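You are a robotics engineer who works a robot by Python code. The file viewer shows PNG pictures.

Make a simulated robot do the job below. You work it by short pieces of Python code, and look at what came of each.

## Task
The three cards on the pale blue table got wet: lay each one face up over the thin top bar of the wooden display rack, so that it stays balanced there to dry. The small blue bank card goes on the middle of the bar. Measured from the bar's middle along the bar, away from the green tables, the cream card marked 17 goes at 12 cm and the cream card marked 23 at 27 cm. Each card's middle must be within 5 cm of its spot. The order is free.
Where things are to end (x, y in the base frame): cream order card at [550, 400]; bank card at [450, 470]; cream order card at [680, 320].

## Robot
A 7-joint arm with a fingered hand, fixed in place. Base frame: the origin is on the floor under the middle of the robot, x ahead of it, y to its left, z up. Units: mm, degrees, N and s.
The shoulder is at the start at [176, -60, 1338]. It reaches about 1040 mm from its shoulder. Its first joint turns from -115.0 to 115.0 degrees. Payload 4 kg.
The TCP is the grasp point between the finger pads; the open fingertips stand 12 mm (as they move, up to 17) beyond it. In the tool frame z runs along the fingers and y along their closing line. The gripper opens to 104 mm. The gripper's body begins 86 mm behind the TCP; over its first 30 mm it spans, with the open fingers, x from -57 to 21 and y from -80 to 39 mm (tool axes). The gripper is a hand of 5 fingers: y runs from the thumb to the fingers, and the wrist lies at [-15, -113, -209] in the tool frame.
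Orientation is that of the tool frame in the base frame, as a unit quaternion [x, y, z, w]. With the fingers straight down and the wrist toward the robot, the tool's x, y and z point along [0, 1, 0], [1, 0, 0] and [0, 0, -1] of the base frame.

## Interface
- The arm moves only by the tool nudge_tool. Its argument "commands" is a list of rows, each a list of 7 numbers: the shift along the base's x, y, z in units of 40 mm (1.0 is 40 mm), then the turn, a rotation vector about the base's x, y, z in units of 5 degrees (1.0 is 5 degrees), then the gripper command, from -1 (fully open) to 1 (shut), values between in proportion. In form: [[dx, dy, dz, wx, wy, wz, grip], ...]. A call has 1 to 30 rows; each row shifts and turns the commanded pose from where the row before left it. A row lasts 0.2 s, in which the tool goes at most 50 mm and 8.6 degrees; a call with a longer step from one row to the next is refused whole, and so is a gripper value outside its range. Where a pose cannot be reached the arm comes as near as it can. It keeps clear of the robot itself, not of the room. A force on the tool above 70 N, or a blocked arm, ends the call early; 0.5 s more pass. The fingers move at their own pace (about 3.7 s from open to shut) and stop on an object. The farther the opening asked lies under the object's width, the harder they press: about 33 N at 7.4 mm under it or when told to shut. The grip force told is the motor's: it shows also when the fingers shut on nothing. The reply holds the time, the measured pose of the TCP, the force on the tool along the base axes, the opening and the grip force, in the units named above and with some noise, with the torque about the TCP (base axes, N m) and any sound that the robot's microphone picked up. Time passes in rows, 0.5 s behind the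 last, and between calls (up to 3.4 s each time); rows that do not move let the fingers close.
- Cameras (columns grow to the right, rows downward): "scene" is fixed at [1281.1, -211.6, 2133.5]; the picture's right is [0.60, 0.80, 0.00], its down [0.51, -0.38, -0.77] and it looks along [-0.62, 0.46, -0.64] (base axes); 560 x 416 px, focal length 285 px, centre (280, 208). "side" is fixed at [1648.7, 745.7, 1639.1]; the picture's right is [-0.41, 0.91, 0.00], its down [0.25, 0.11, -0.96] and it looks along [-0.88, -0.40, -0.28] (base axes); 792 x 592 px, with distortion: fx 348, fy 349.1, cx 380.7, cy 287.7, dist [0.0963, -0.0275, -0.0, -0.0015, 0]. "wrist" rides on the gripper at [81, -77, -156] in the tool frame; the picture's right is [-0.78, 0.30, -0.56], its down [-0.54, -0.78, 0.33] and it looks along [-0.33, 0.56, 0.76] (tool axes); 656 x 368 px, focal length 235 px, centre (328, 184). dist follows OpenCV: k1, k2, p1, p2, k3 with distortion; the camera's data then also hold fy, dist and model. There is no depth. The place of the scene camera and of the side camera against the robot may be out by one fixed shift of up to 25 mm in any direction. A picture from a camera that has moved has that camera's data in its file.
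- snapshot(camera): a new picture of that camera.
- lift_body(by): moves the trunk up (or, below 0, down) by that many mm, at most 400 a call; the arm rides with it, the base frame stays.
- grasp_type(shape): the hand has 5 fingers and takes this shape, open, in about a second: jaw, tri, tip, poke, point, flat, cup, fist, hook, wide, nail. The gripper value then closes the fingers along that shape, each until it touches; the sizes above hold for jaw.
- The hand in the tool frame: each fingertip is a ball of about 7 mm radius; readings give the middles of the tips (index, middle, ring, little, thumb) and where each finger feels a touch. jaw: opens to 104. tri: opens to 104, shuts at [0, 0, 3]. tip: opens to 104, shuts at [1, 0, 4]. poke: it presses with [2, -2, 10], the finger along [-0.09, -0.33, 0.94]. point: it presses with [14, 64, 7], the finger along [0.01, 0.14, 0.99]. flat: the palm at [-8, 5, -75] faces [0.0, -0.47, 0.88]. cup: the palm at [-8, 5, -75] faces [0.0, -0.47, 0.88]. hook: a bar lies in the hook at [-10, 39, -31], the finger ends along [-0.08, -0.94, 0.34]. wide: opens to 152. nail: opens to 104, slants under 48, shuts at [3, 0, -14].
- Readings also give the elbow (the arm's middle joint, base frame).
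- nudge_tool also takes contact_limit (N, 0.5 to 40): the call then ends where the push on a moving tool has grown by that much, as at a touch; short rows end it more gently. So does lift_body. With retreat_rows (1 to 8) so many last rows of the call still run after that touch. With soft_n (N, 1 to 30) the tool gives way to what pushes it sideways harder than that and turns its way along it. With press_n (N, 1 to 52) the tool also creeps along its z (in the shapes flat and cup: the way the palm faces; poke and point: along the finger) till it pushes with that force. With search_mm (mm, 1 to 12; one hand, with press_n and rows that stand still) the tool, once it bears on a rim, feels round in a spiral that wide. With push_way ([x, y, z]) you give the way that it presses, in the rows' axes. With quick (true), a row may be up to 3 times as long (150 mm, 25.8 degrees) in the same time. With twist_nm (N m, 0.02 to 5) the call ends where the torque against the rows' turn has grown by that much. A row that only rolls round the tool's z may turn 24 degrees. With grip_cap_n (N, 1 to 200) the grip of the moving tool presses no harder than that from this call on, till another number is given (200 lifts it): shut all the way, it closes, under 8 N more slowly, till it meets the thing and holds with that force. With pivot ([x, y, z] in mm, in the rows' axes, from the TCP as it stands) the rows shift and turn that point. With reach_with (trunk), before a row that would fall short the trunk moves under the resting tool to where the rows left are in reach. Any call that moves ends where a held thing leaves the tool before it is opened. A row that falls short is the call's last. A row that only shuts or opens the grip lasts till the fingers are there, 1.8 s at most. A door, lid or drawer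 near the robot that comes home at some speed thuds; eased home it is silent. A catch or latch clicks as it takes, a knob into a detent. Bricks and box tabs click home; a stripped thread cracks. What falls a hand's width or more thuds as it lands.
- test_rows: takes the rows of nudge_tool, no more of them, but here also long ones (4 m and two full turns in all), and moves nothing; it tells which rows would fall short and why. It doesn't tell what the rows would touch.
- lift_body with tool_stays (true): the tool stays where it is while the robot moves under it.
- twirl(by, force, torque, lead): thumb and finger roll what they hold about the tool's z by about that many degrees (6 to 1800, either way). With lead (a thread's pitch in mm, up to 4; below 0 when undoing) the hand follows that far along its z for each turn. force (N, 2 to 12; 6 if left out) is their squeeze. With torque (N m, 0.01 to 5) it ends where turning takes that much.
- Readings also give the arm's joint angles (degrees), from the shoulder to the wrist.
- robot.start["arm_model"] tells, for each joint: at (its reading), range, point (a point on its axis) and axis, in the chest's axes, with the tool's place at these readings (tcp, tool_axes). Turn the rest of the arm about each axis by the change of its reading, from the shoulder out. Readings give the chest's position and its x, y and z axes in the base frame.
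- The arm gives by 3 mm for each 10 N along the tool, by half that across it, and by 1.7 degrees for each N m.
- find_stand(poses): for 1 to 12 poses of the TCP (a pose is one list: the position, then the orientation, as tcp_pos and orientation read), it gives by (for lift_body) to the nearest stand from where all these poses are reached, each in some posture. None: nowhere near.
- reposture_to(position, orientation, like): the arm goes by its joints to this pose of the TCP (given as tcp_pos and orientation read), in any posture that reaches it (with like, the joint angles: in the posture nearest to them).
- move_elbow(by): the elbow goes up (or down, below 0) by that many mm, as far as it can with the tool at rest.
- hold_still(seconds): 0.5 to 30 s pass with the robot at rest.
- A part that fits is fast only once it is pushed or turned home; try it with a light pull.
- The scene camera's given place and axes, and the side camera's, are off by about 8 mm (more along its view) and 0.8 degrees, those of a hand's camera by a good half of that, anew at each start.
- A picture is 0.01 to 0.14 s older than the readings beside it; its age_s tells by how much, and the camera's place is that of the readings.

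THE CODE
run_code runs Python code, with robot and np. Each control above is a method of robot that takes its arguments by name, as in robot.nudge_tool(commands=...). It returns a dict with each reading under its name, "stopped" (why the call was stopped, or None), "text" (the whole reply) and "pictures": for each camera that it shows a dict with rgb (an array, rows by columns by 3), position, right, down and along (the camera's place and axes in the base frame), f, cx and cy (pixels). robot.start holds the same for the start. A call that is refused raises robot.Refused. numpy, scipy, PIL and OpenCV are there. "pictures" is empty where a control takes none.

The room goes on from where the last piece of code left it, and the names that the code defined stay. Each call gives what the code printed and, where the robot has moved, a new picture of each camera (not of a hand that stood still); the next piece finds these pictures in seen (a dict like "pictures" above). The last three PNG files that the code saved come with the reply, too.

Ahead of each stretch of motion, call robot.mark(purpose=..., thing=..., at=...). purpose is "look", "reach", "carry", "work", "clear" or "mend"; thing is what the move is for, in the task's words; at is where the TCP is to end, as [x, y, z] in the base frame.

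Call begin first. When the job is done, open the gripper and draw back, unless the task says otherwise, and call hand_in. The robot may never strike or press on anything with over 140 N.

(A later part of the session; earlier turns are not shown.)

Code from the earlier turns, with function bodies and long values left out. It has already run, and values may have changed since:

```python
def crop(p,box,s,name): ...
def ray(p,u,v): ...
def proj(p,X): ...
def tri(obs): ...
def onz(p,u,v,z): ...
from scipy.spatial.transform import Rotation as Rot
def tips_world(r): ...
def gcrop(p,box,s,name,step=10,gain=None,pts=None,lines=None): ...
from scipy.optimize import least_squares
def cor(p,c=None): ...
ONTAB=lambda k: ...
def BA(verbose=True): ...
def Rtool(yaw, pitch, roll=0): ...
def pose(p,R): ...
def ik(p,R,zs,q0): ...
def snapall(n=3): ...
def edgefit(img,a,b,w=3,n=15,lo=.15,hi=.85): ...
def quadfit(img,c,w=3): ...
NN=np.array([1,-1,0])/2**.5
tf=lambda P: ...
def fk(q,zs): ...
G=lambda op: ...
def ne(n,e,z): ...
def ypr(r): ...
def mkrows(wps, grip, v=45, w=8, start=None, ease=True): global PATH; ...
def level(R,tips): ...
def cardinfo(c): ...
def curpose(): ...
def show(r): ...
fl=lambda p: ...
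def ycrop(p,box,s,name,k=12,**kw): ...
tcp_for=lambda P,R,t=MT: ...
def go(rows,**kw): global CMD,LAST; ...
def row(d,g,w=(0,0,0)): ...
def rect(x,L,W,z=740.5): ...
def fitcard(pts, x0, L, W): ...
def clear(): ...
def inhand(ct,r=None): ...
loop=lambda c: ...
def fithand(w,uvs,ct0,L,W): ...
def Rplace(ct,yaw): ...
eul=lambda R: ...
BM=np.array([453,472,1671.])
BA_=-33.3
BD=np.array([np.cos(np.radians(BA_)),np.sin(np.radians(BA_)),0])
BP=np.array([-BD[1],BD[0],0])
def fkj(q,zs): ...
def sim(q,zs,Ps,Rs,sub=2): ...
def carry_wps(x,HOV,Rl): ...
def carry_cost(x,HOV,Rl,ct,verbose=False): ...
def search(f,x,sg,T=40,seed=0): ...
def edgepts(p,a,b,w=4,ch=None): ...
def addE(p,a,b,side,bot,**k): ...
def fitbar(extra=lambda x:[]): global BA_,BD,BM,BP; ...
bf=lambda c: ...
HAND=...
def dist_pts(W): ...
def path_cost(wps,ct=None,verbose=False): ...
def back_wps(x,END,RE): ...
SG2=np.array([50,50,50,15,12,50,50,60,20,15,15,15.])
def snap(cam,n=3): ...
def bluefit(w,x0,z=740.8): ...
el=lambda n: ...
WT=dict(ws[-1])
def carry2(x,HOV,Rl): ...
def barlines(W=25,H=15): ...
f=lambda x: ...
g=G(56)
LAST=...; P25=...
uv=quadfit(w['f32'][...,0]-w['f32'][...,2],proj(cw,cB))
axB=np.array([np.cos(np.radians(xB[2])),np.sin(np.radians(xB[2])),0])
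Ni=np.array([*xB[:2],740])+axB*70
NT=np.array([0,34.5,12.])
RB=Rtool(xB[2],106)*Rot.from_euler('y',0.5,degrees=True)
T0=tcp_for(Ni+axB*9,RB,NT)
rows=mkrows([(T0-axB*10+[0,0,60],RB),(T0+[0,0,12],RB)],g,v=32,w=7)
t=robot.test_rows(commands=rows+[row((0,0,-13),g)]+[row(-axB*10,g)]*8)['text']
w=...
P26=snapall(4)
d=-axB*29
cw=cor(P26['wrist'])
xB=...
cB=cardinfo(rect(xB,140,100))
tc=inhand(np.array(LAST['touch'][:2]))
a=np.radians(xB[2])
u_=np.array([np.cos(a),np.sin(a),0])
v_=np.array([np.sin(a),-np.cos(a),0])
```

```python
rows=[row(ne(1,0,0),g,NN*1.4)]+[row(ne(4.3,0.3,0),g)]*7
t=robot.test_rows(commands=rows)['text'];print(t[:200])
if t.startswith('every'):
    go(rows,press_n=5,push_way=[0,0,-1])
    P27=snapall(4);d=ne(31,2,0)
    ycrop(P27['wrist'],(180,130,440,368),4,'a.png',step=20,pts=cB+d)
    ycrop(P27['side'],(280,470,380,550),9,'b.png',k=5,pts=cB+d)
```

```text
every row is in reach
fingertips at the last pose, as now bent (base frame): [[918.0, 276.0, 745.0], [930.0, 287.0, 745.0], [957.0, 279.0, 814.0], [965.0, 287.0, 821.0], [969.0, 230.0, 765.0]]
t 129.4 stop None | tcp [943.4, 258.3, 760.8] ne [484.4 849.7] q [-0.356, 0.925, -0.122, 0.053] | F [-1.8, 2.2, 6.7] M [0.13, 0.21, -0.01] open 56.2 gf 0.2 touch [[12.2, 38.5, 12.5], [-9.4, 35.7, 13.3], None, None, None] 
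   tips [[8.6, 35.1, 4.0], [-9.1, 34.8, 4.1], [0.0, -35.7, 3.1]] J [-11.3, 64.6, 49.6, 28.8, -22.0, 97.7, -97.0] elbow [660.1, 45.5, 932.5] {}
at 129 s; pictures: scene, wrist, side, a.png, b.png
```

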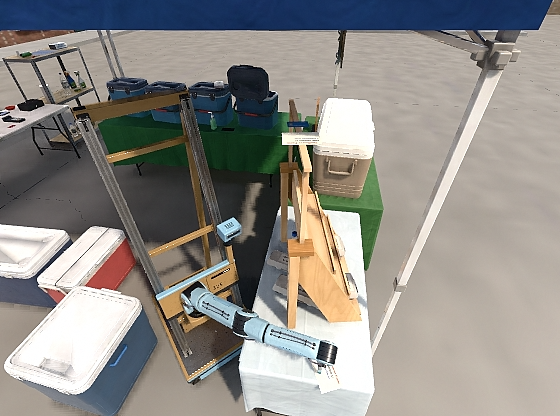

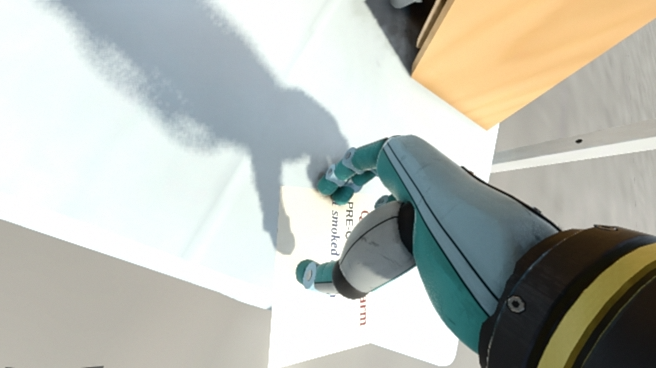

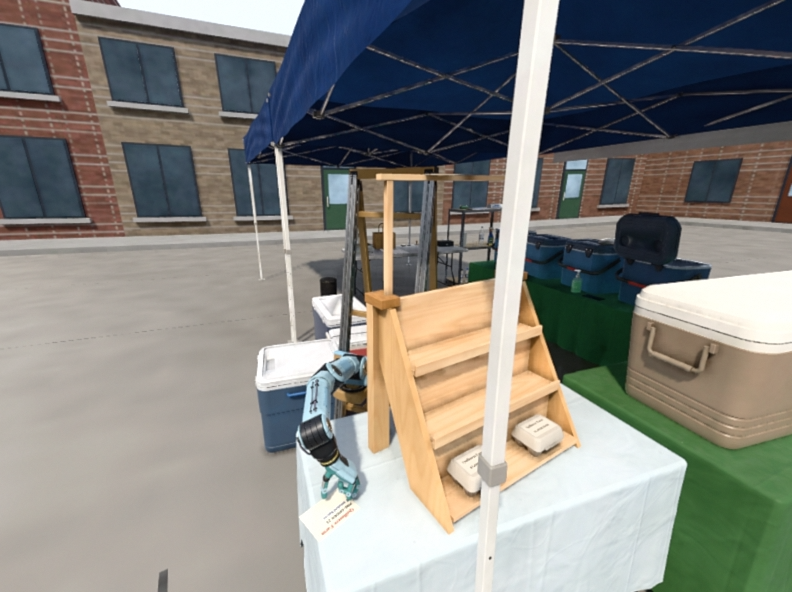

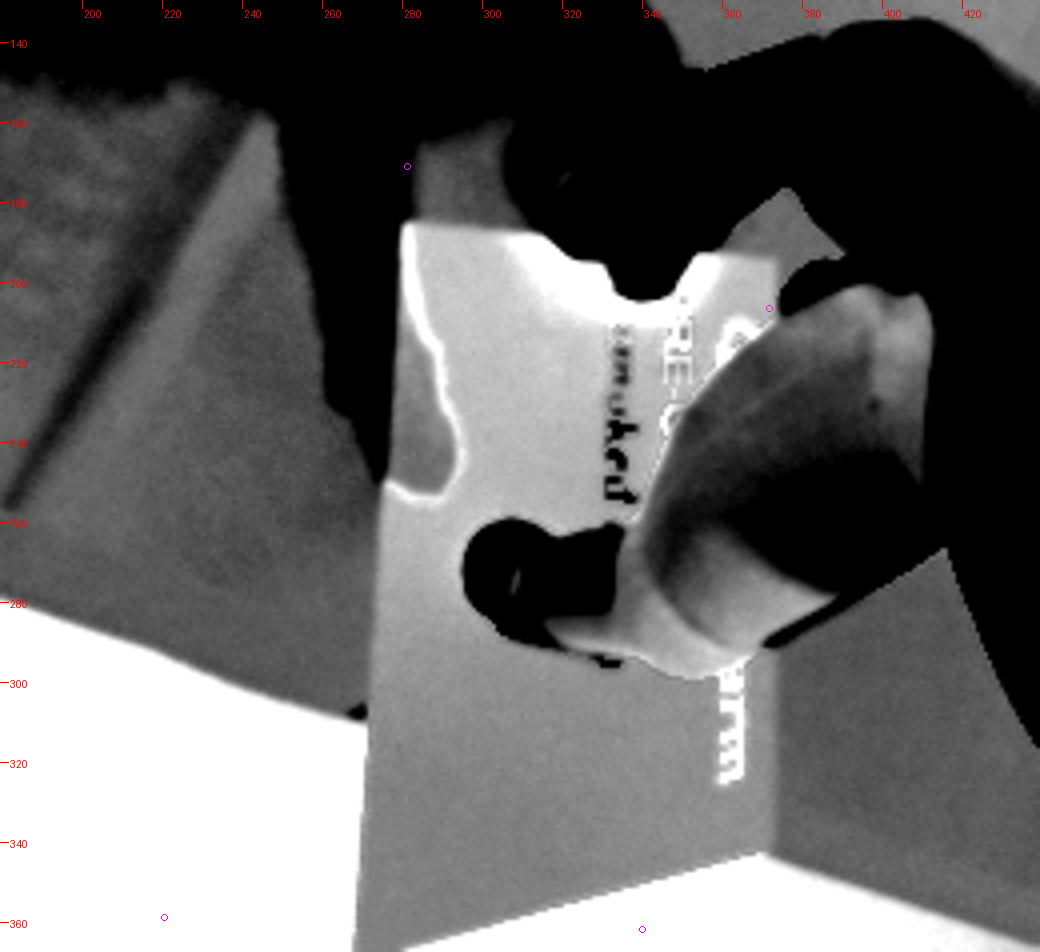

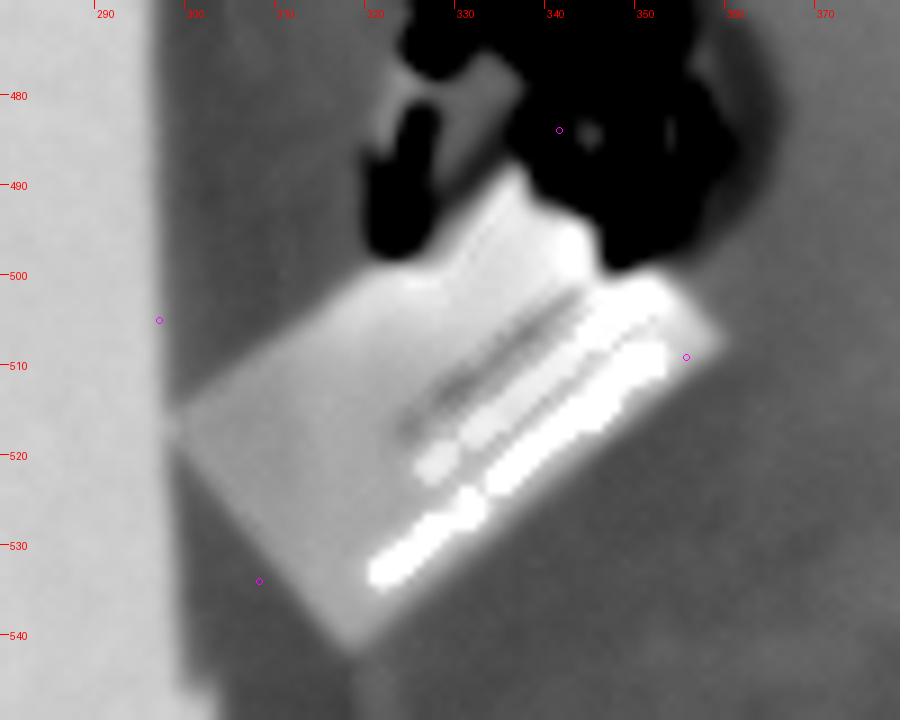

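```python
cw=cor(P27['wrist'])
xB=fitcard([(onz(cw,u,v,740.4),k) for u,v,k in[(280,185,'c1'),(373.5,193.7,'c2'),(271,312,0),(267.5,364,0),(282,366,3),(365,343.7,3),(373.3,320,2)]],[980,255,160],140,100)
cB=cardinfo(rect(xB,140,100));print('edge',tf([onz(cw,u,v,740) for u,v in[(185,280),(265,309),(380,346),(430,363)]]))
a=np.radians(xB[2]);u_=np.array([np.cos(a),np.sin(a),0]);v_=np.array([np.sin(a),-np.cos(a),0])
PB=cB[0]+u_*16+v_*12;print(tf(PB))
for zs in (772,737,690):
  for yaw in (85,92,100):
    Rk=Rtool(yaw,0)
    for back in (0,40):
      P=PB+NN*back*.7-Rk.apply([0,0,3+back*.5]);q,e=ik(P,Rk,zs,np.array([22,95,85,50,35,85,-100.]));pts=fk(q,zs)[2];print(zs,yaw,back,q.round(0),round(e,1),np.linalg.norm(pts[5]-pts[1]).round(0),int(dist_pts(np.linspace(pts[3],pts[5],20)).min()),(dist_pts(P+Rk.apply(HAND[:,:3]))-HAND[:,3])[[0,8,9,14]].round(0))
```

```text
fit [984.4 260.5 158.8] res [ 0.8  0.2 -0.3 -0.1  0.2  0.2 -0.3 -0.1  0.1]
corners ne [[596.1, 862.7], [468.0, 806.3], [427.7, 897.8], [555.8, 954.2]] mid [984.4 260.5 740.5] [511.9 880.3] sides [140. 100. 140. 100.] yaw 158.8
edge [[ 557.2  779.8]
 [ 558.5  840.9]
 [ 557.5  964.5]
 [ 557.8 1040.8]]
[576.6 867.3]
772 85 0 [  21.  102.   89.   52.   38.   67. -121.] 0.0 754.0 77 [ 7. 28. 42. 33.]
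772 85 40 [  21.  101.   88.   45.   37.   73. -116.] 0.0 770.0 87 [47. 69. 83. 74.]
772 92 0 [  15.  100.   87.   40.   37.   78. -112.] 0.0 780.0 53 [ 7. 31. 50. 54.]
772 92 40 [  11.  100.   87.   26.   37.   86. -106.] 0.0 798.0 37 [49. 74. 93. 96.]
772 100 0 [  1. 100.  87.  12.  37.  96. -99.] 3.6 804.0 0 [ 7. 35. 58. 76.]
772 100 40 [  4. 100.  85.  11.  39.  96. -97.] 20.2 804.0 0 [ 51.  79. 102. 121.]
737 85 0 [  23.   99.   90.   57.   39.   63. -121.] 0.0 742.0 89 [ 7. 28. 42. 33.]
737 85 40 [  23.   99.   89.   51.   38.   69. -116.] 0.0 758.0 102 [47. 69. 83. 74.]
737 92 0 [  18.   98.   88.   46.   37.   74. -113.] 0.0 767.0 71 [ 7. 31. 50. 54.]
737 92 40 [  16.   98.   88.   36.   37.   80. -107.] 0.0 786.0 68 [49. 74. 93. 96.]
737 100 0 [   8.   98.   87.   27.   37.   88. -102.] 0.0 797.0 19 [ 7. 35. 58. 76.]
737 100 40 [  4.  98.  87.  12.  38.  96. -95.] 10.9 804.0 0 [ 51.  79. 102. 121.]
690 85 0 [  25.   96.   91.   62.   40.   59. -120.] 0.0 728.0 102 [ 7. 28. 42. 33.]
690 85 40 [  25.   96.   90.   56.   39.   64. -116.] 0.0 744.0 115 [47. 69. 83. 74.]
690 92 0 [  21.   95.   89.   52.   39.   69. -112.] 0.0 754.0 88 [ 7. 31. 50. 54.]
690 92 40 [  20.   95.   88.   44.   38.   75. -107.] 0.0 772.0 91 [49. 74. 93. 96.]
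690 100 0 [  13.   94.   88.   38.   38.   81. -102.] 0.0 783.0 51 [ 7. 35. 58. 76.]
690 100 40 [  5.  94.  88.  13.  38.  94. -93.] 0.2 804.0 1 [ 51.  79. 102. 121.]
at 129 s; pictures: none, as the robot has not moved
```

```python
CMD=None;p,R=curpose()
Rp=Rtool(86,0);zd=Rp.apply([0,0,1])
PB=cB[0]+u_*18.5+v_*11.5;PIN=PB-3*zd;PIN[2]=741;PRE=PIN-46*zd;print(tf(PB),PIN,PRE)
r0=[row(axB*2+[0,0,3],g),row(axB*2+[0,0,7],g)];p1=p+axB*4+[0,0,10]
rows=r0+mkrows([(p1+[0,-15,25],Rtool(126,98)),((1000,195,815),Rtool(98,50)),(PRE+[0,0,82],Rp)],lambda s:G(56 if s<.15 else 26),v=32,w=7.5,start=(p1,R))
print(len(rows),robot.test_rows(commands=rows)['text'])
Q,err,PPs=sim(LAST['joint angles'],772,*PATH);print(Q[-1].round(0),err,PPs[-1][[3,5]].round(0),Q[:,3].min())
print([int(dist_pts(np.linspace(a[3],a[5],20)).min()) for a in PPs])
print([int((dist_pts(P+Rk.apply(HAND[:,:3]))-HAND[:,3]).min()) for P,Rk in zip(*PATH)])
q=Q[-1]
for P,zs in((PRE+[0,0,41],731),(PRE,690),(PIN,690)):
    Q2,err,P2_=sim(q,zs,np.array([P,P,P]),Rot.concatenate([Rp]*3));q=Q2[-1];print(q.round(0),P2_[-1][[3,5]].round(0).tolist(),dist_pts(np.linspace(P2_[-1][3],P2_[-1][5],20)).min())
```

```text
[574.5 865.8] [1018.25954507  202.95226728  741.        ] [1015.05074728  157.06432097  741.        ]
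19 every row is in reach
fingertips at the last pose, as now bent (base frame): [[1008.0, 161.0, 856.0], [1026.0, 159.0, 856.0], [1038.0, 98.0, 815.0], [1048.0, 91.0, 814.0], [1017.0, 158.0, 785.0]]
[  27.   99.   96.   58.   32.   62. -112.] 0.019741434899042284 [[ 673. -212.  712.]
 [1015.  -53.  710.]] 20.382857207850655
[122, 138, 161, 172, 171, 169, 166, 160, 155, 148, 142, 135, 128, 123, 118, 116, 113]
[12, 20, 31, 40, 44, 45, 46, 46, 46, 47, 49, 50, 53, 55, 58, 60, 63, 64]
[  28.   99.   96.   61.   32.   61. -113.] [[676.0, -220.0, 669.0], [1015.0, -53.0, 669.0]] 119.71217093257962
[  29.   99.   96.   63.   32.   60. -114.] [[680.0, -228.0, 626.0], [1015.0, -53.0, 628.0]] 125.56620930175535
[  24.  100.   97.   61.   32.   58. -116.] [[692.0, -197.0, 625.0], [1019.0, -7.0, 628.0]] 99.23937060141176
at 129 s; pictures: scene, wrist, side
```

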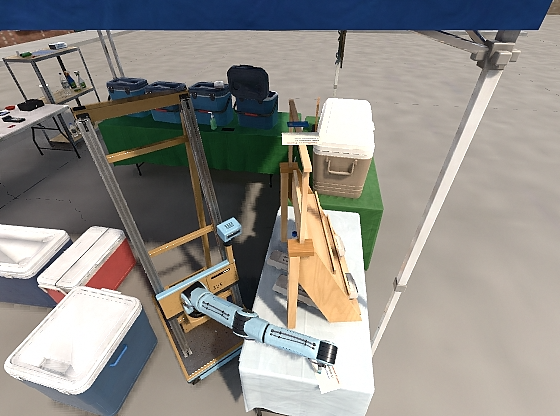

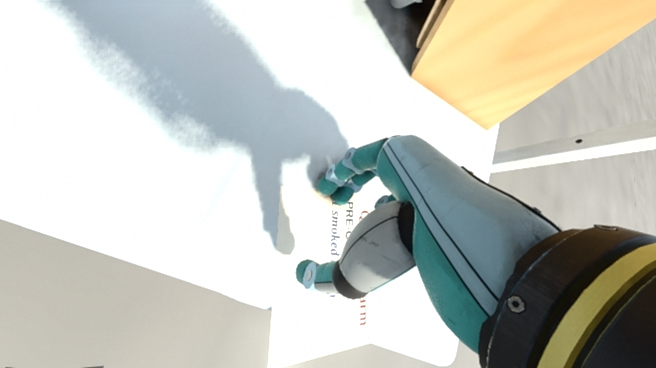

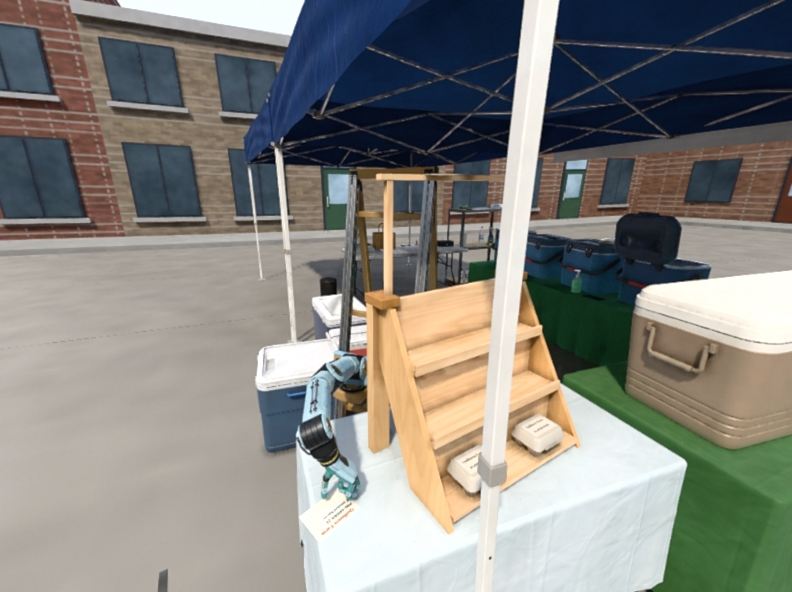

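```python
robot.mark(purpose='reach',thing='cream card marked 23',at=fl(PIN))
go(rows)
ok=LAST['stopped'] is None and np.linalg.norm(np.array(LAST['tcp_pos'])-PRE-[0,0,82])<8 and LAST['elbow'][1]<-170
if ok:
    LAST=robot.lift_body(by=float(741.5-LAST['tcp_pos'][2]));CMD=None;show(LAST)
P28=snapall(4)
el=lambda n:[ne(n,e,740) for e in np.linspace(780,1000,5)]
gcrop(cor(P28['wrist']),(200,150,400,300),6,'a.png',step=20,lines=[loop(cB),el(560)],pts=[PB])
gcrop(cor(P28['scene']),(280,350,360,416),12,'b.png',pts=list(cB)+list(tips_world(LAST)[:2]))
```

```text
t 134.5 stop None | tcp [1016.5, 156.8, 819.7] ne [607.9 829.6] q [0.027, 0.71, 0.703, 0.027] | F [0.7, 0.7, -0.2] M [0.0, -0.01, 0.0] open 24.1 gf 0.0 touch None 
   tips [[9.0, 19.7, 3.5], [-8.8, 19.8, 4.2], [0.1, -20.9, 3.1]] J [26.9, 98.0, 94.8, 58.5, 33.0, 62.2, -113.3] elbow [674.1, -213.6, 716.6] {}
t 136.0 stop None | tcp [1016.5, 155.4, 743.2] ne [608.9 828.7] q [0.028, 0.709, 0.704, 0.028] | F [0.6, 0.2, 0.0] M [0.01, -0.02, 0.02] open 24.1 gf 0.0 touch None 
   tips [[9.0, 19.7, 3.5], [-8.8, 19.8, 4.2], [0.1, -20.9, 3.1]] J [29.1, 99.7, 97.3, 63.3, 30.3, 59.1, -113.1] elbow [677.5, -229.4, 624.8] {}
at 136 s; pictures: scene, wrist, side, a.png, b.png
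```

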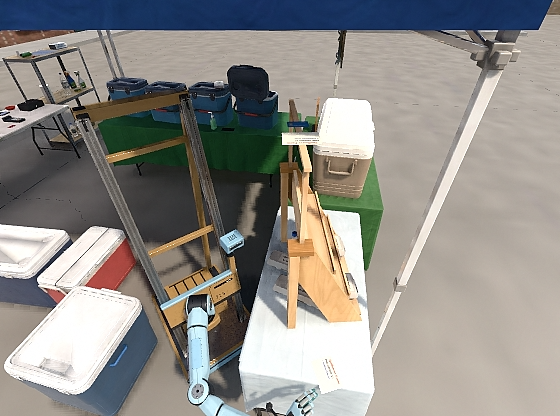

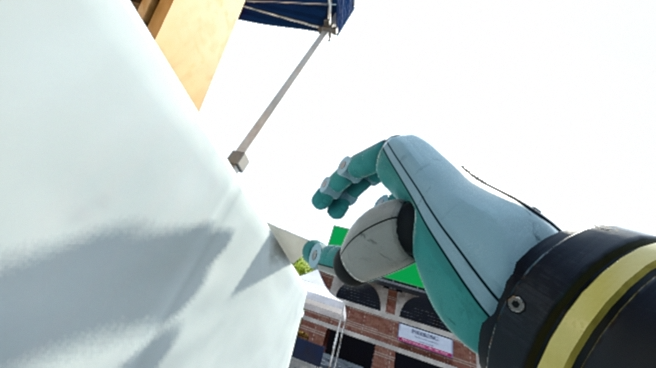

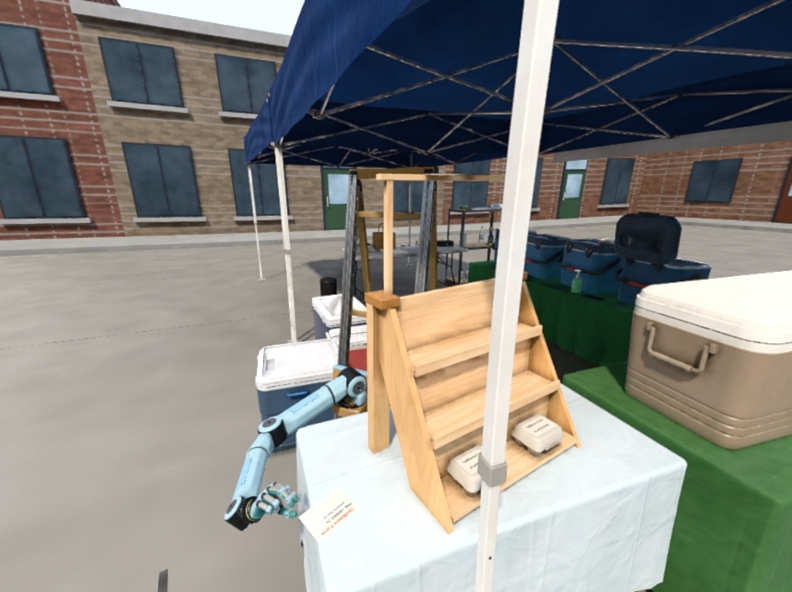

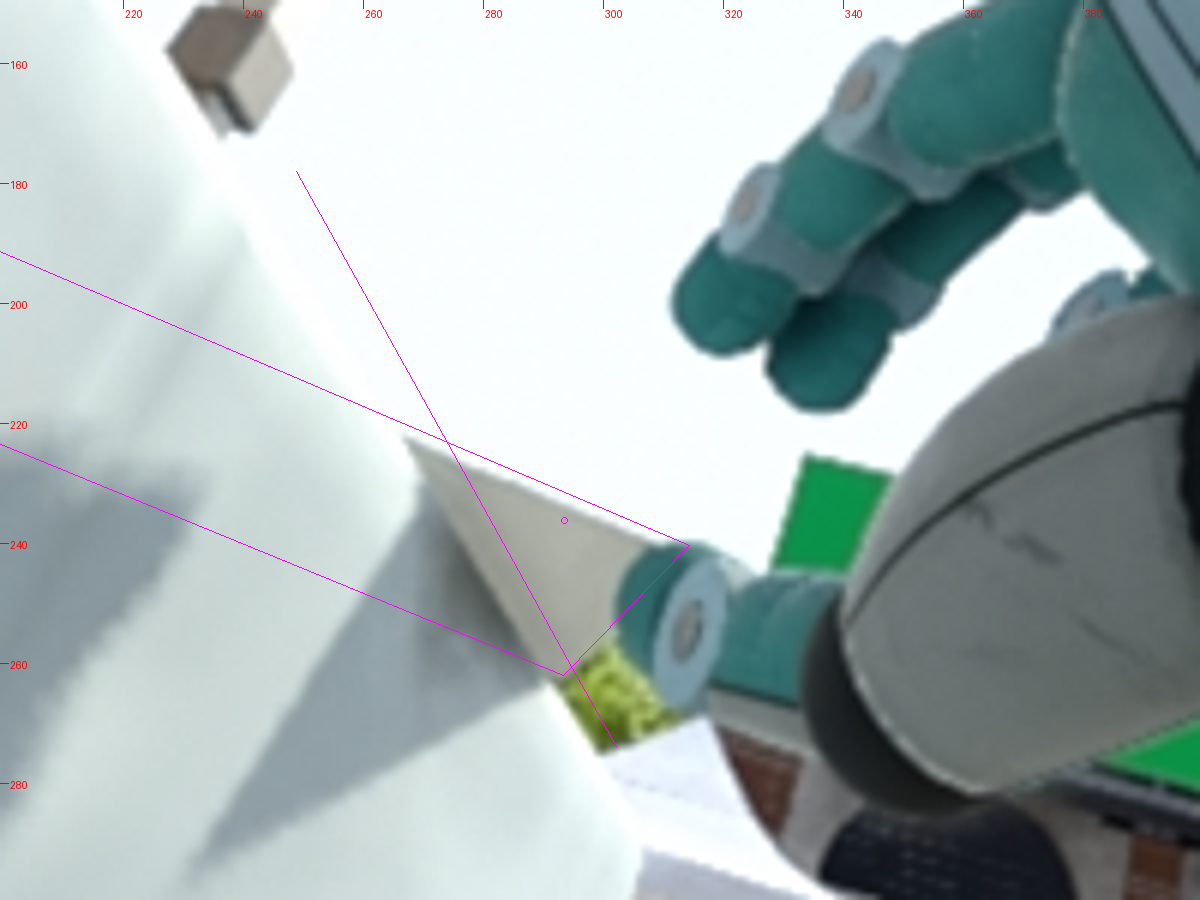

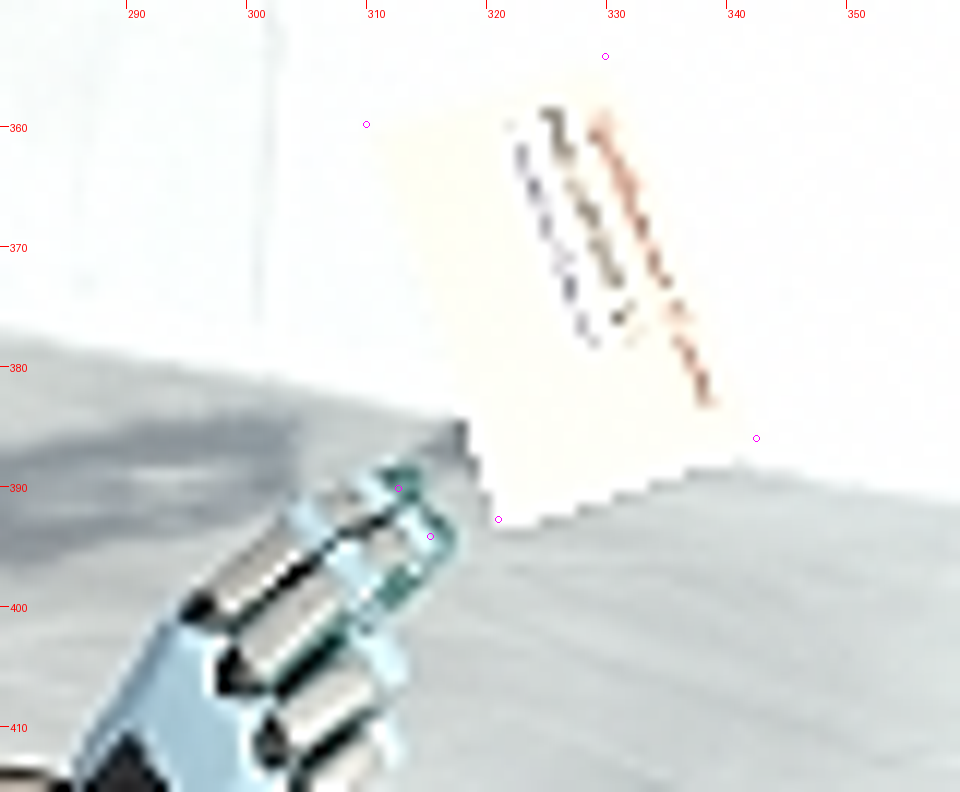

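```python
PIN=PIN+v_*3-u_*2;PIN[2]=740.5
go(mkrows([(PIN,Rp)],lambda s:G(26 if s<.5 else 16),v=11))
P29=snapall(3);print(PIN,tf(PIN))
gcrop(cor(P29['wrist']),(230,150,400,300),6,'a.png',step=20,lines=[loop(cB)],pts=[[*t[:2],740.4] for t in tips_world(LAST)[[0,1,4]]])
gcrop(cor(P29['side']),(260,480,360,560),9,'b.png',pts=list(cB)+list(tips_world(LAST)[:2]))
```

```text
t 137.7 stop None | tcp [1022.7, 205.5, 739.0] ne [577.8 868.5] q [0.023, 0.71, 0.703, 0.023] | F [0.7, -0.1, 0.7] M [-0.01, 0.0, -0.02] open 16.5 gf 0.0 touch None 
   tips [[8.5, 15.2, 4.4], [-9.3, 14.6, 4.1], [-0.6, -16.5, 3.6]] J [23.6, 99.9, 97.8, 59.9, 30.5, 58.4, -114.5] elbow [691.8, -192.4, 629.5] {}
[1021.21026832  205.02427893  740.5       ] [577.1 867.1]
at 138 s; pictures: scene, wrist, side, a.png, b.png
```

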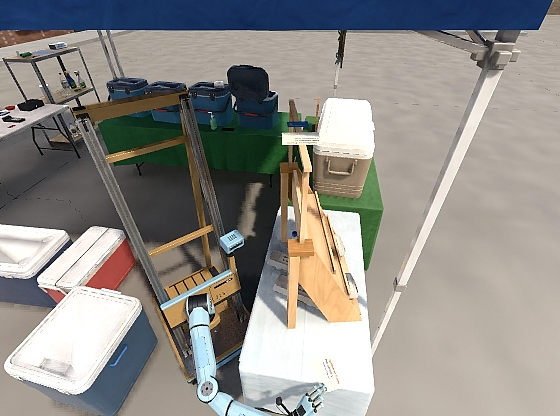

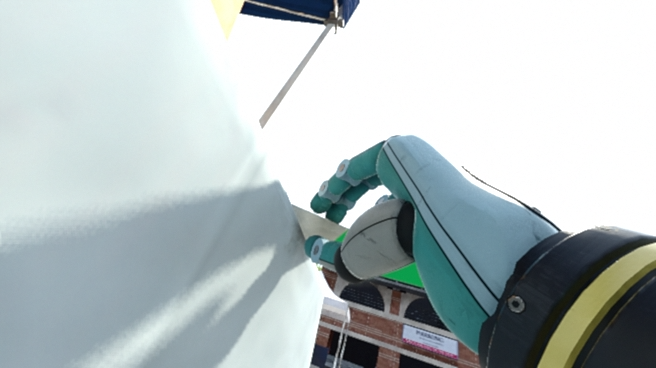

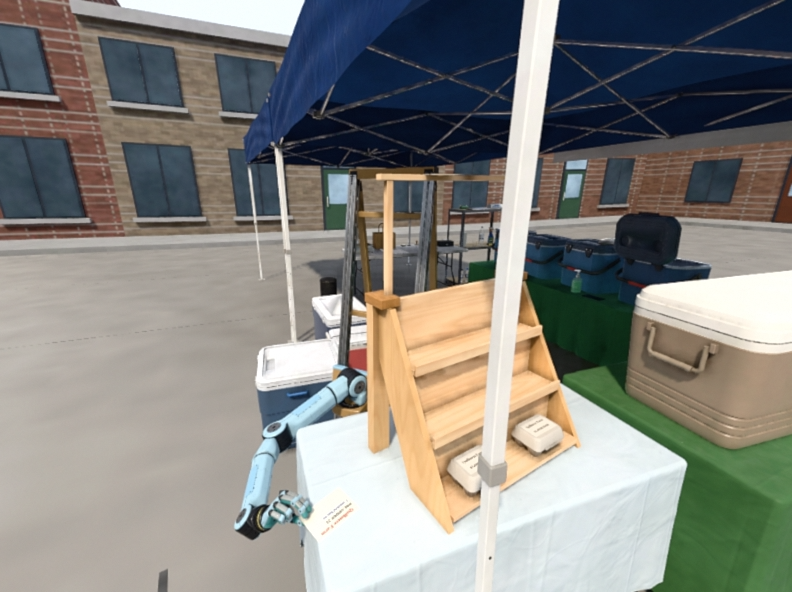

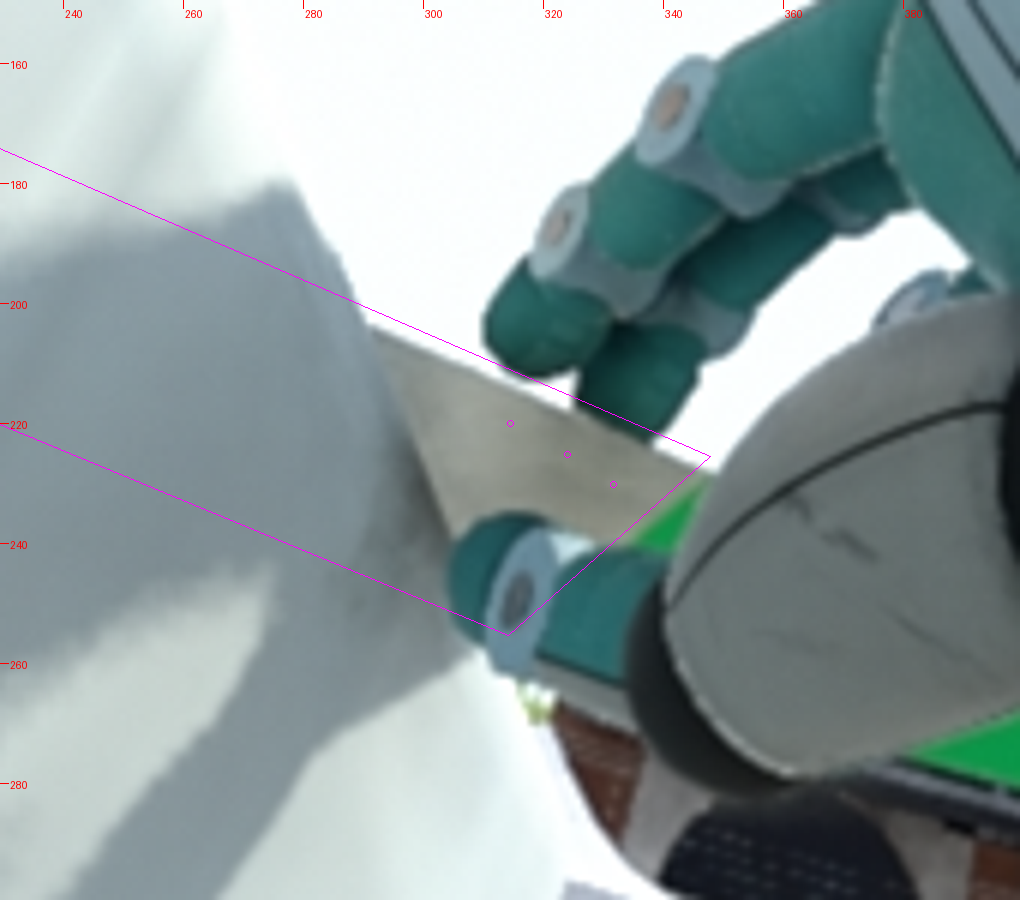

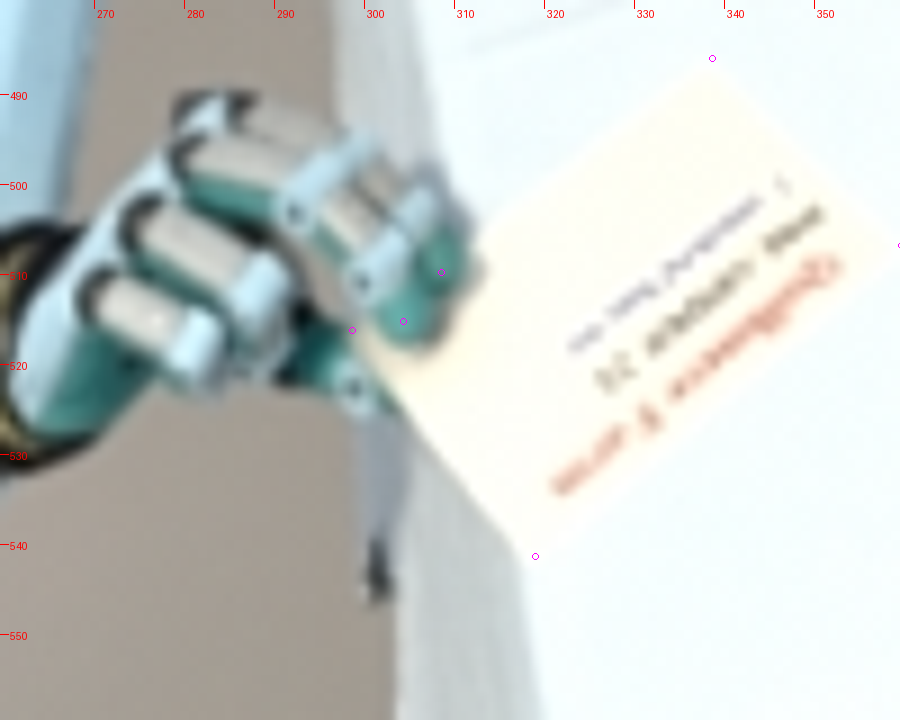

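```python
go([row((0,0,0),1)]*2)
if all(LAST.get('touch') and LAST['touch'][i] is not None for i in(0,1,4)):
    CMD=None
    robot.mark(purpose='carry',thing='cream card marked 23',at=fl(BM+BD*320-BP*40))
    p,R=curpose(); cB_t=R.inv().apply(cB-p); print(cB_t.round(1))
    rows=mkrows([(p+[0,0,60],R),((945,125,880),Rtool(88,0))],1,v=25)
    Q,err,PPs=sim(LAST['joint angles'],LAST['chest position'][2],*PATH)
    fa=[int(dist_pts(np.linspace(a[3],a[5],20)).min()) for a in PPs];hd=[int((dist_pts(P+Rk.apply(HAND[:,:3]))-HAND[:,3])[8:].min()) for P,Rk in zip(*PATH)];print(fa,hd)
    if min(fa)>90 and min(hd)>20:
        go(rows)
        P30=snapall(4);c=inhand(cB_t)
        gcrop(cor(P30['wrist']),(130,130,380,290),5,'a.png',step=10,pts=c)
```

```text
t 139.3 stop None | tcp [1023.0, 205.3, 740.4] ne [578.2 868.5] q [0.023, 0.71, 0.704, 0.022] | F [0.3, -0.4, 3.0] M [0.01, 0.01, 0.01] open 0.1 gf 9.2 touch [[9.2, -0.6, 4.5], [-8.9, -3.1, 3.8], None, None, [0.0, -3.1, 1.8]] 
   tips [[8.7, 3.6, 5.1], [-9.3, 3.6, 3.1], [-0.2, -7.7, 1.8]] J [23.6, 99.9, 97.8, 59.9, 30.5, 58.4, -114.5] elbow [691.8, -192.4, 629.5] {}
[[ -9.6  -0.  -16.2]
 [123.9   0.2  26.1]
 [ 93.6   1.  121.4]
 [-39.8   0.8  79.1]]
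[96, 101, 108, 117, 125, 132, 139, 143, 146] [28, 28, 28, 30, 38, 40, 47, 55, 63, 67]
t 141.7 stop None | tcp [944.6, 124.1, 879.0] ne [580.2 755.7] q [0.013, 0.706, 0.708, 0.015] | F [-0.2, -0.4, 0.1] M [-0.01, -0.01, 0.01] open 0.1 gf 8.9 touch [[9.7, -2.7, 4.4], [-9.0, -2.4, 2.6], None, None, [0.3, -3.2, 3.2]] 
   tips [[8.7, 1.8, 3.8], [-9.5, 2.9, 4.7], [0.3, -8.2, 2.5]] J [39.0, 92.2, 103.1, 81.1, 34.9, 48.3, -108.5] elbow [649.5, -297.6, 685.2] {}
at 142 s; pictures: scene, wrist, side, a.png
```

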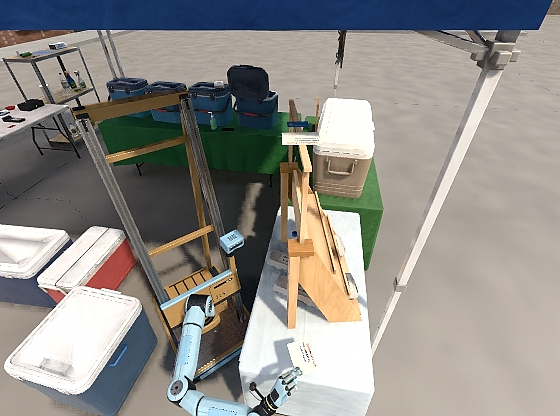

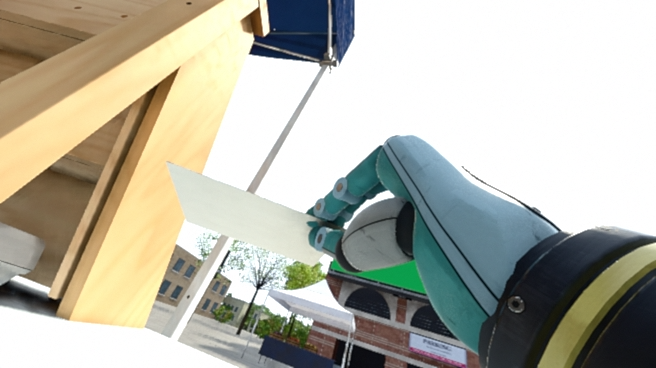

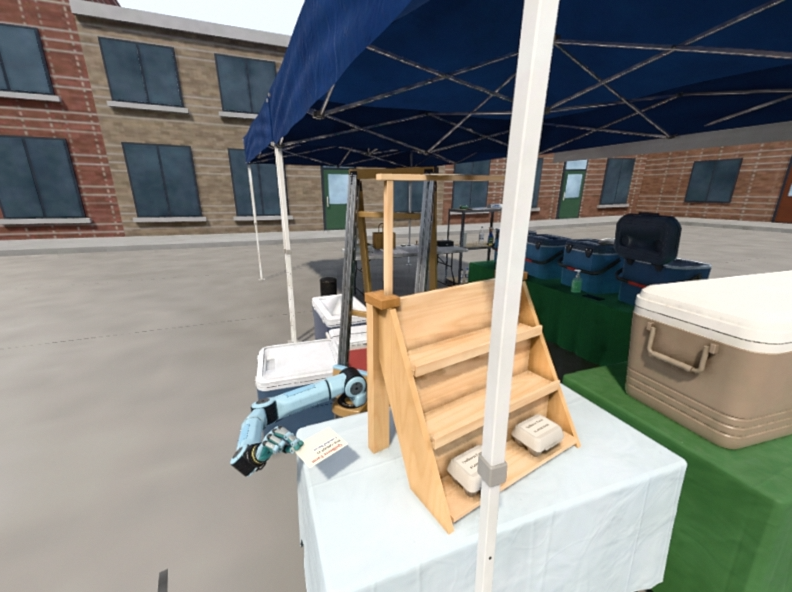

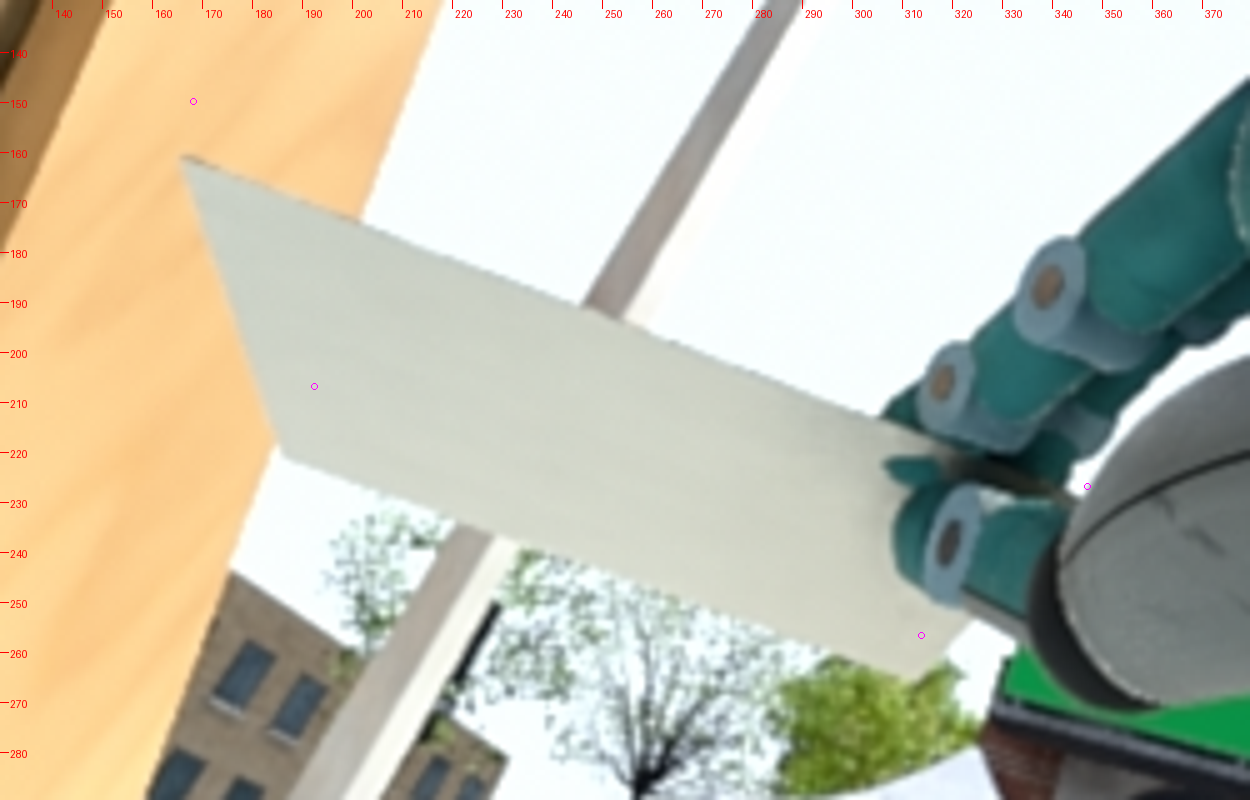

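```python
def fithand(w,uvs,ct0,L,W,py=-.3):
    q=cor(w);m=ct0.mean(0);u=ct0[1]-ct0[0];u/=np.linalg.norm(u);v=ct0[3]-ct0[0];v-=u*(u@v);v/=np.linalg.norm(v)
    base=np.array([-u*L/2-v*W/2,u*L/2-v*W/2,u*L/2+v*W/2,-u*L/2+v*W/2]);nv=np.cross(u,v)
    mk=lambda x:m+x[:3]+Rot.from_rotvec(x[3:]).apply(base)
    def f(x):
        c=mk(x);pr=proj(q,inhand(c,w['r']));r=[]
        for k,uv in uvs:
            if isinstance(k,str): r+=list(pr[int(k[1])]-uv)
            else:
                d=pr[(k+1)%4]-pr[k];d/=np.linalg.norm(d);e=np.array(uv)-pr[k];r.append(d[0]*e[1]-d[1]*e[0])
        r.append(Rot.from_rotvec(x[3:]).apply(nv)@(np.array([0,py,3])-c[0])/1.5)
        return r+list(x[:3]/8)
    s=least_squares(f,np.zeros(6));c=mk(s.x);print('res',np.round(s.fun,1));print(c.round(1),'mid',c.mean(0).round(1));return c
cB_t=fithand(WT,[('c1',(165.3,159.8)),('c2',(185.8,220.5)),('c3',(312.5,266)),(0,(305,212.8)),(3,(322,255.3))],cB_t,140,100,-2.8)
LAST=robot.lift_body(by=350); CMD=None; show(LAST)
Rl=Rplace(cB_t,BA_+180);TL=BM+BD*272-Rl.apply(cB_t.mean(0));print(eul(Rl),TL,bf(TL))
HOV=TL-BP*14+[0,0,26]
x0=np.array([950,90,1450,80,0,880,90,1720,72,-4,50,60.])
f=lambda x:path_cost(carry2(x,HOV,Rl),cB_t);print(f(x0))
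xc3=search(f,x0,SG2*.6,T=35)
path_cost(carry2(xc3,HOV,Rl),cB_t,True)
rows=mkrows(carry2(xc3,HOV,Rl),1);print(robot.test_rows(commands=rows[:30])['text'])
```

```text
res [-0.  -0.2  0.1  0.3 -0.2 -0.3  0.1 -0.2  0.  -0.4 -1.1  0.1]
[[-12.6  -1.  -15. ]
 [120.6  -6.7  27.7]
 [ 89.8 -14.9 122.5]
 [-43.4  -9.2  79.8]] mid [38.6 -7.9 53.8]
t 146.8 stop None | tcp [944.4, 124.1, 1228.7] ne [580.  755.5] q [0.012, 0.705, 0.709, 0.015] | F [-1.0, -0.4, 0.7] M [-0.04, 0.0, -0.02] open 0.1 gf 9.4 touch [[8.6, -2.0, 4.0], [-9.8, -1.2, 3.5], None, None, [-0.6, -3.3, 2.8]] 
   tips [[8.7, 1.8, 3.8], [-9.5, 2.9, 4.7], [0.3, -8.2, 2.5]] J [30.4, 92.2, 105.5, 63.0, 27.4, 56.0, -100.6] elbow [615.6, -241.9, 1040.1] {}
[74.5 -5.2  0.8] [ 705.87230896  264.2799655  1673.35954538] [325.4 -39.8   2.5]
620.6146164069696
2223 355.44781711287294 [ 933.  142. 1414.   81.   -2.  824.  117. 1714.   68.  -16.   36.   27.]
rows 17 err 0.0 marg [ 81.  63.  17.  61. 121.  59.  70.]
[[ 944  124 1229   88    0    0   30   92  106   63   27   56 -101  101]
 [ 943  126 1248   87    0    0   30   91  106   63   28   55 -100  100]
 [ 940  129 1282   86   -1    0   30   89  108   64   29   51 -100   97]
 [ 929  133 1367   83   -2    0   30   84  111   65   32   44  -99   90]
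 [ 912  134 1451   80   -5    0   30   79  115   65   34   37  -99  108]
 [ 889  132 1533   76   -8    0   30   74  120   65   36   30 -100   92]
 [ 859  127 1613   72  -11    0   29   69  125   64   38   22 -102   73]
 [ 814  134 1685   70  -13    0   29   63  129   63   39   15 -102   45]
 [ 748  174 1711   72   -9    0   31   58  130   69   42    9  -98   45]
 [ 702  234 1703   74   -5    1   29   56  130   74   43    3  -98   31]]
every row is in reach
fingertips at the last pose, as now bent (base frame): [[690.0, 259.0, 1702.0], [707.0, 254.0, 1703.0], [704.0, 185.0, 1690.0], [714.0, 176.0, 1687.0], [698.0, 257.0, 1692.0]]
at 147 s; pictures: scene, wrist, side
```

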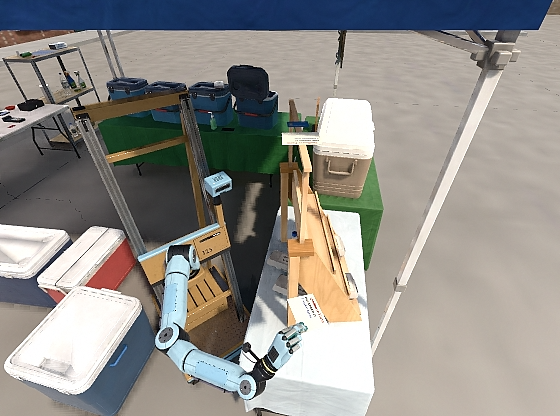

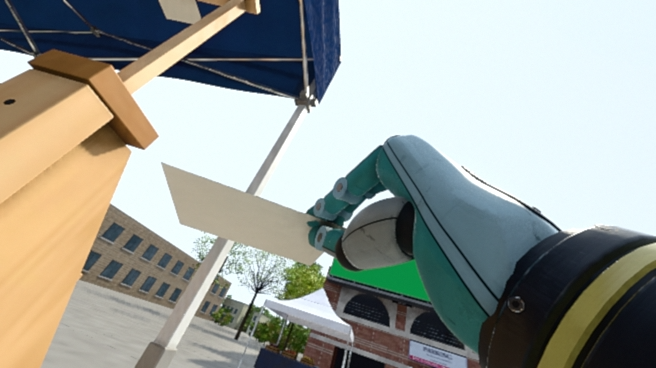

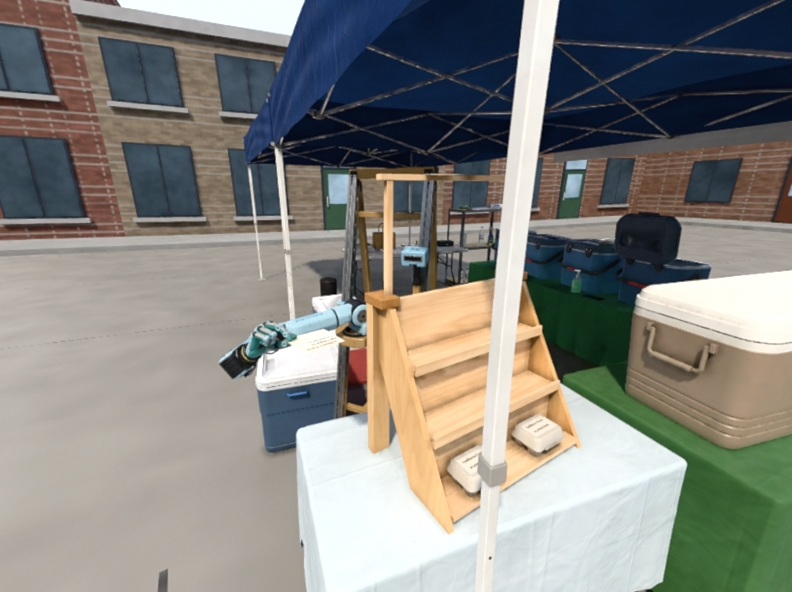

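```python
robot.mark(purpose='carry',thing='cream card marked 23',at=fl(TL))
xc3[7]+=12
rows=mkrows(carry2(xc3,HOV,Rl),1,v=40)
go(rows)
P31=snapall(4)
c=inhand(cB_t);print(bf(c),bf(c.mean(0)))
q=cor(WT);q['f32']=P31['wrist']['f32']
gcrop(q,(130,130,380,310),5,'a.png',step=10,pts=cB_t)
gcrop(cor(P31['scene']),(270,120,340,185),14,'b.png',pts=c)
gcrop(cor(P31['side']),(340,145,450,200),10,'c.png',pts=c)
```

```text
t 151.2 stop None | tcp [698.4, 252.7, 1698.6] ne [315.2 672.5] q [0.095, 0.669, 0.731, 0.095] | F [0.3, 1.0, 0.3] M [0.0, 0.01, 0.02] open 0.1 gf 8.6 touch [[8.9, -1.8, 3.7], [-9.0, -2.0, 2.3], None, None, [0.1, -3.4, 3.1]] 
   tips [[8.7, 1.8, 3.8], [-9.5, 2.9, 4.7], [0.3, -8.2, 2.5]] J [26.9, 56.3, 130.5, 74.6, 37.0, 0.8, -93.8] elbow [545.6, -183.6, 1300.1] {}
[[342.1 -63.8  25.3]
 [202.1 -63.9  24.9]
 [202.1  36.1  24.6]
 [342.1  36.2  25.1]] [272.1 -13.8  25. ]
at 151 s; pictures: scene, wrist, side, a.png, b.png, c.png
```

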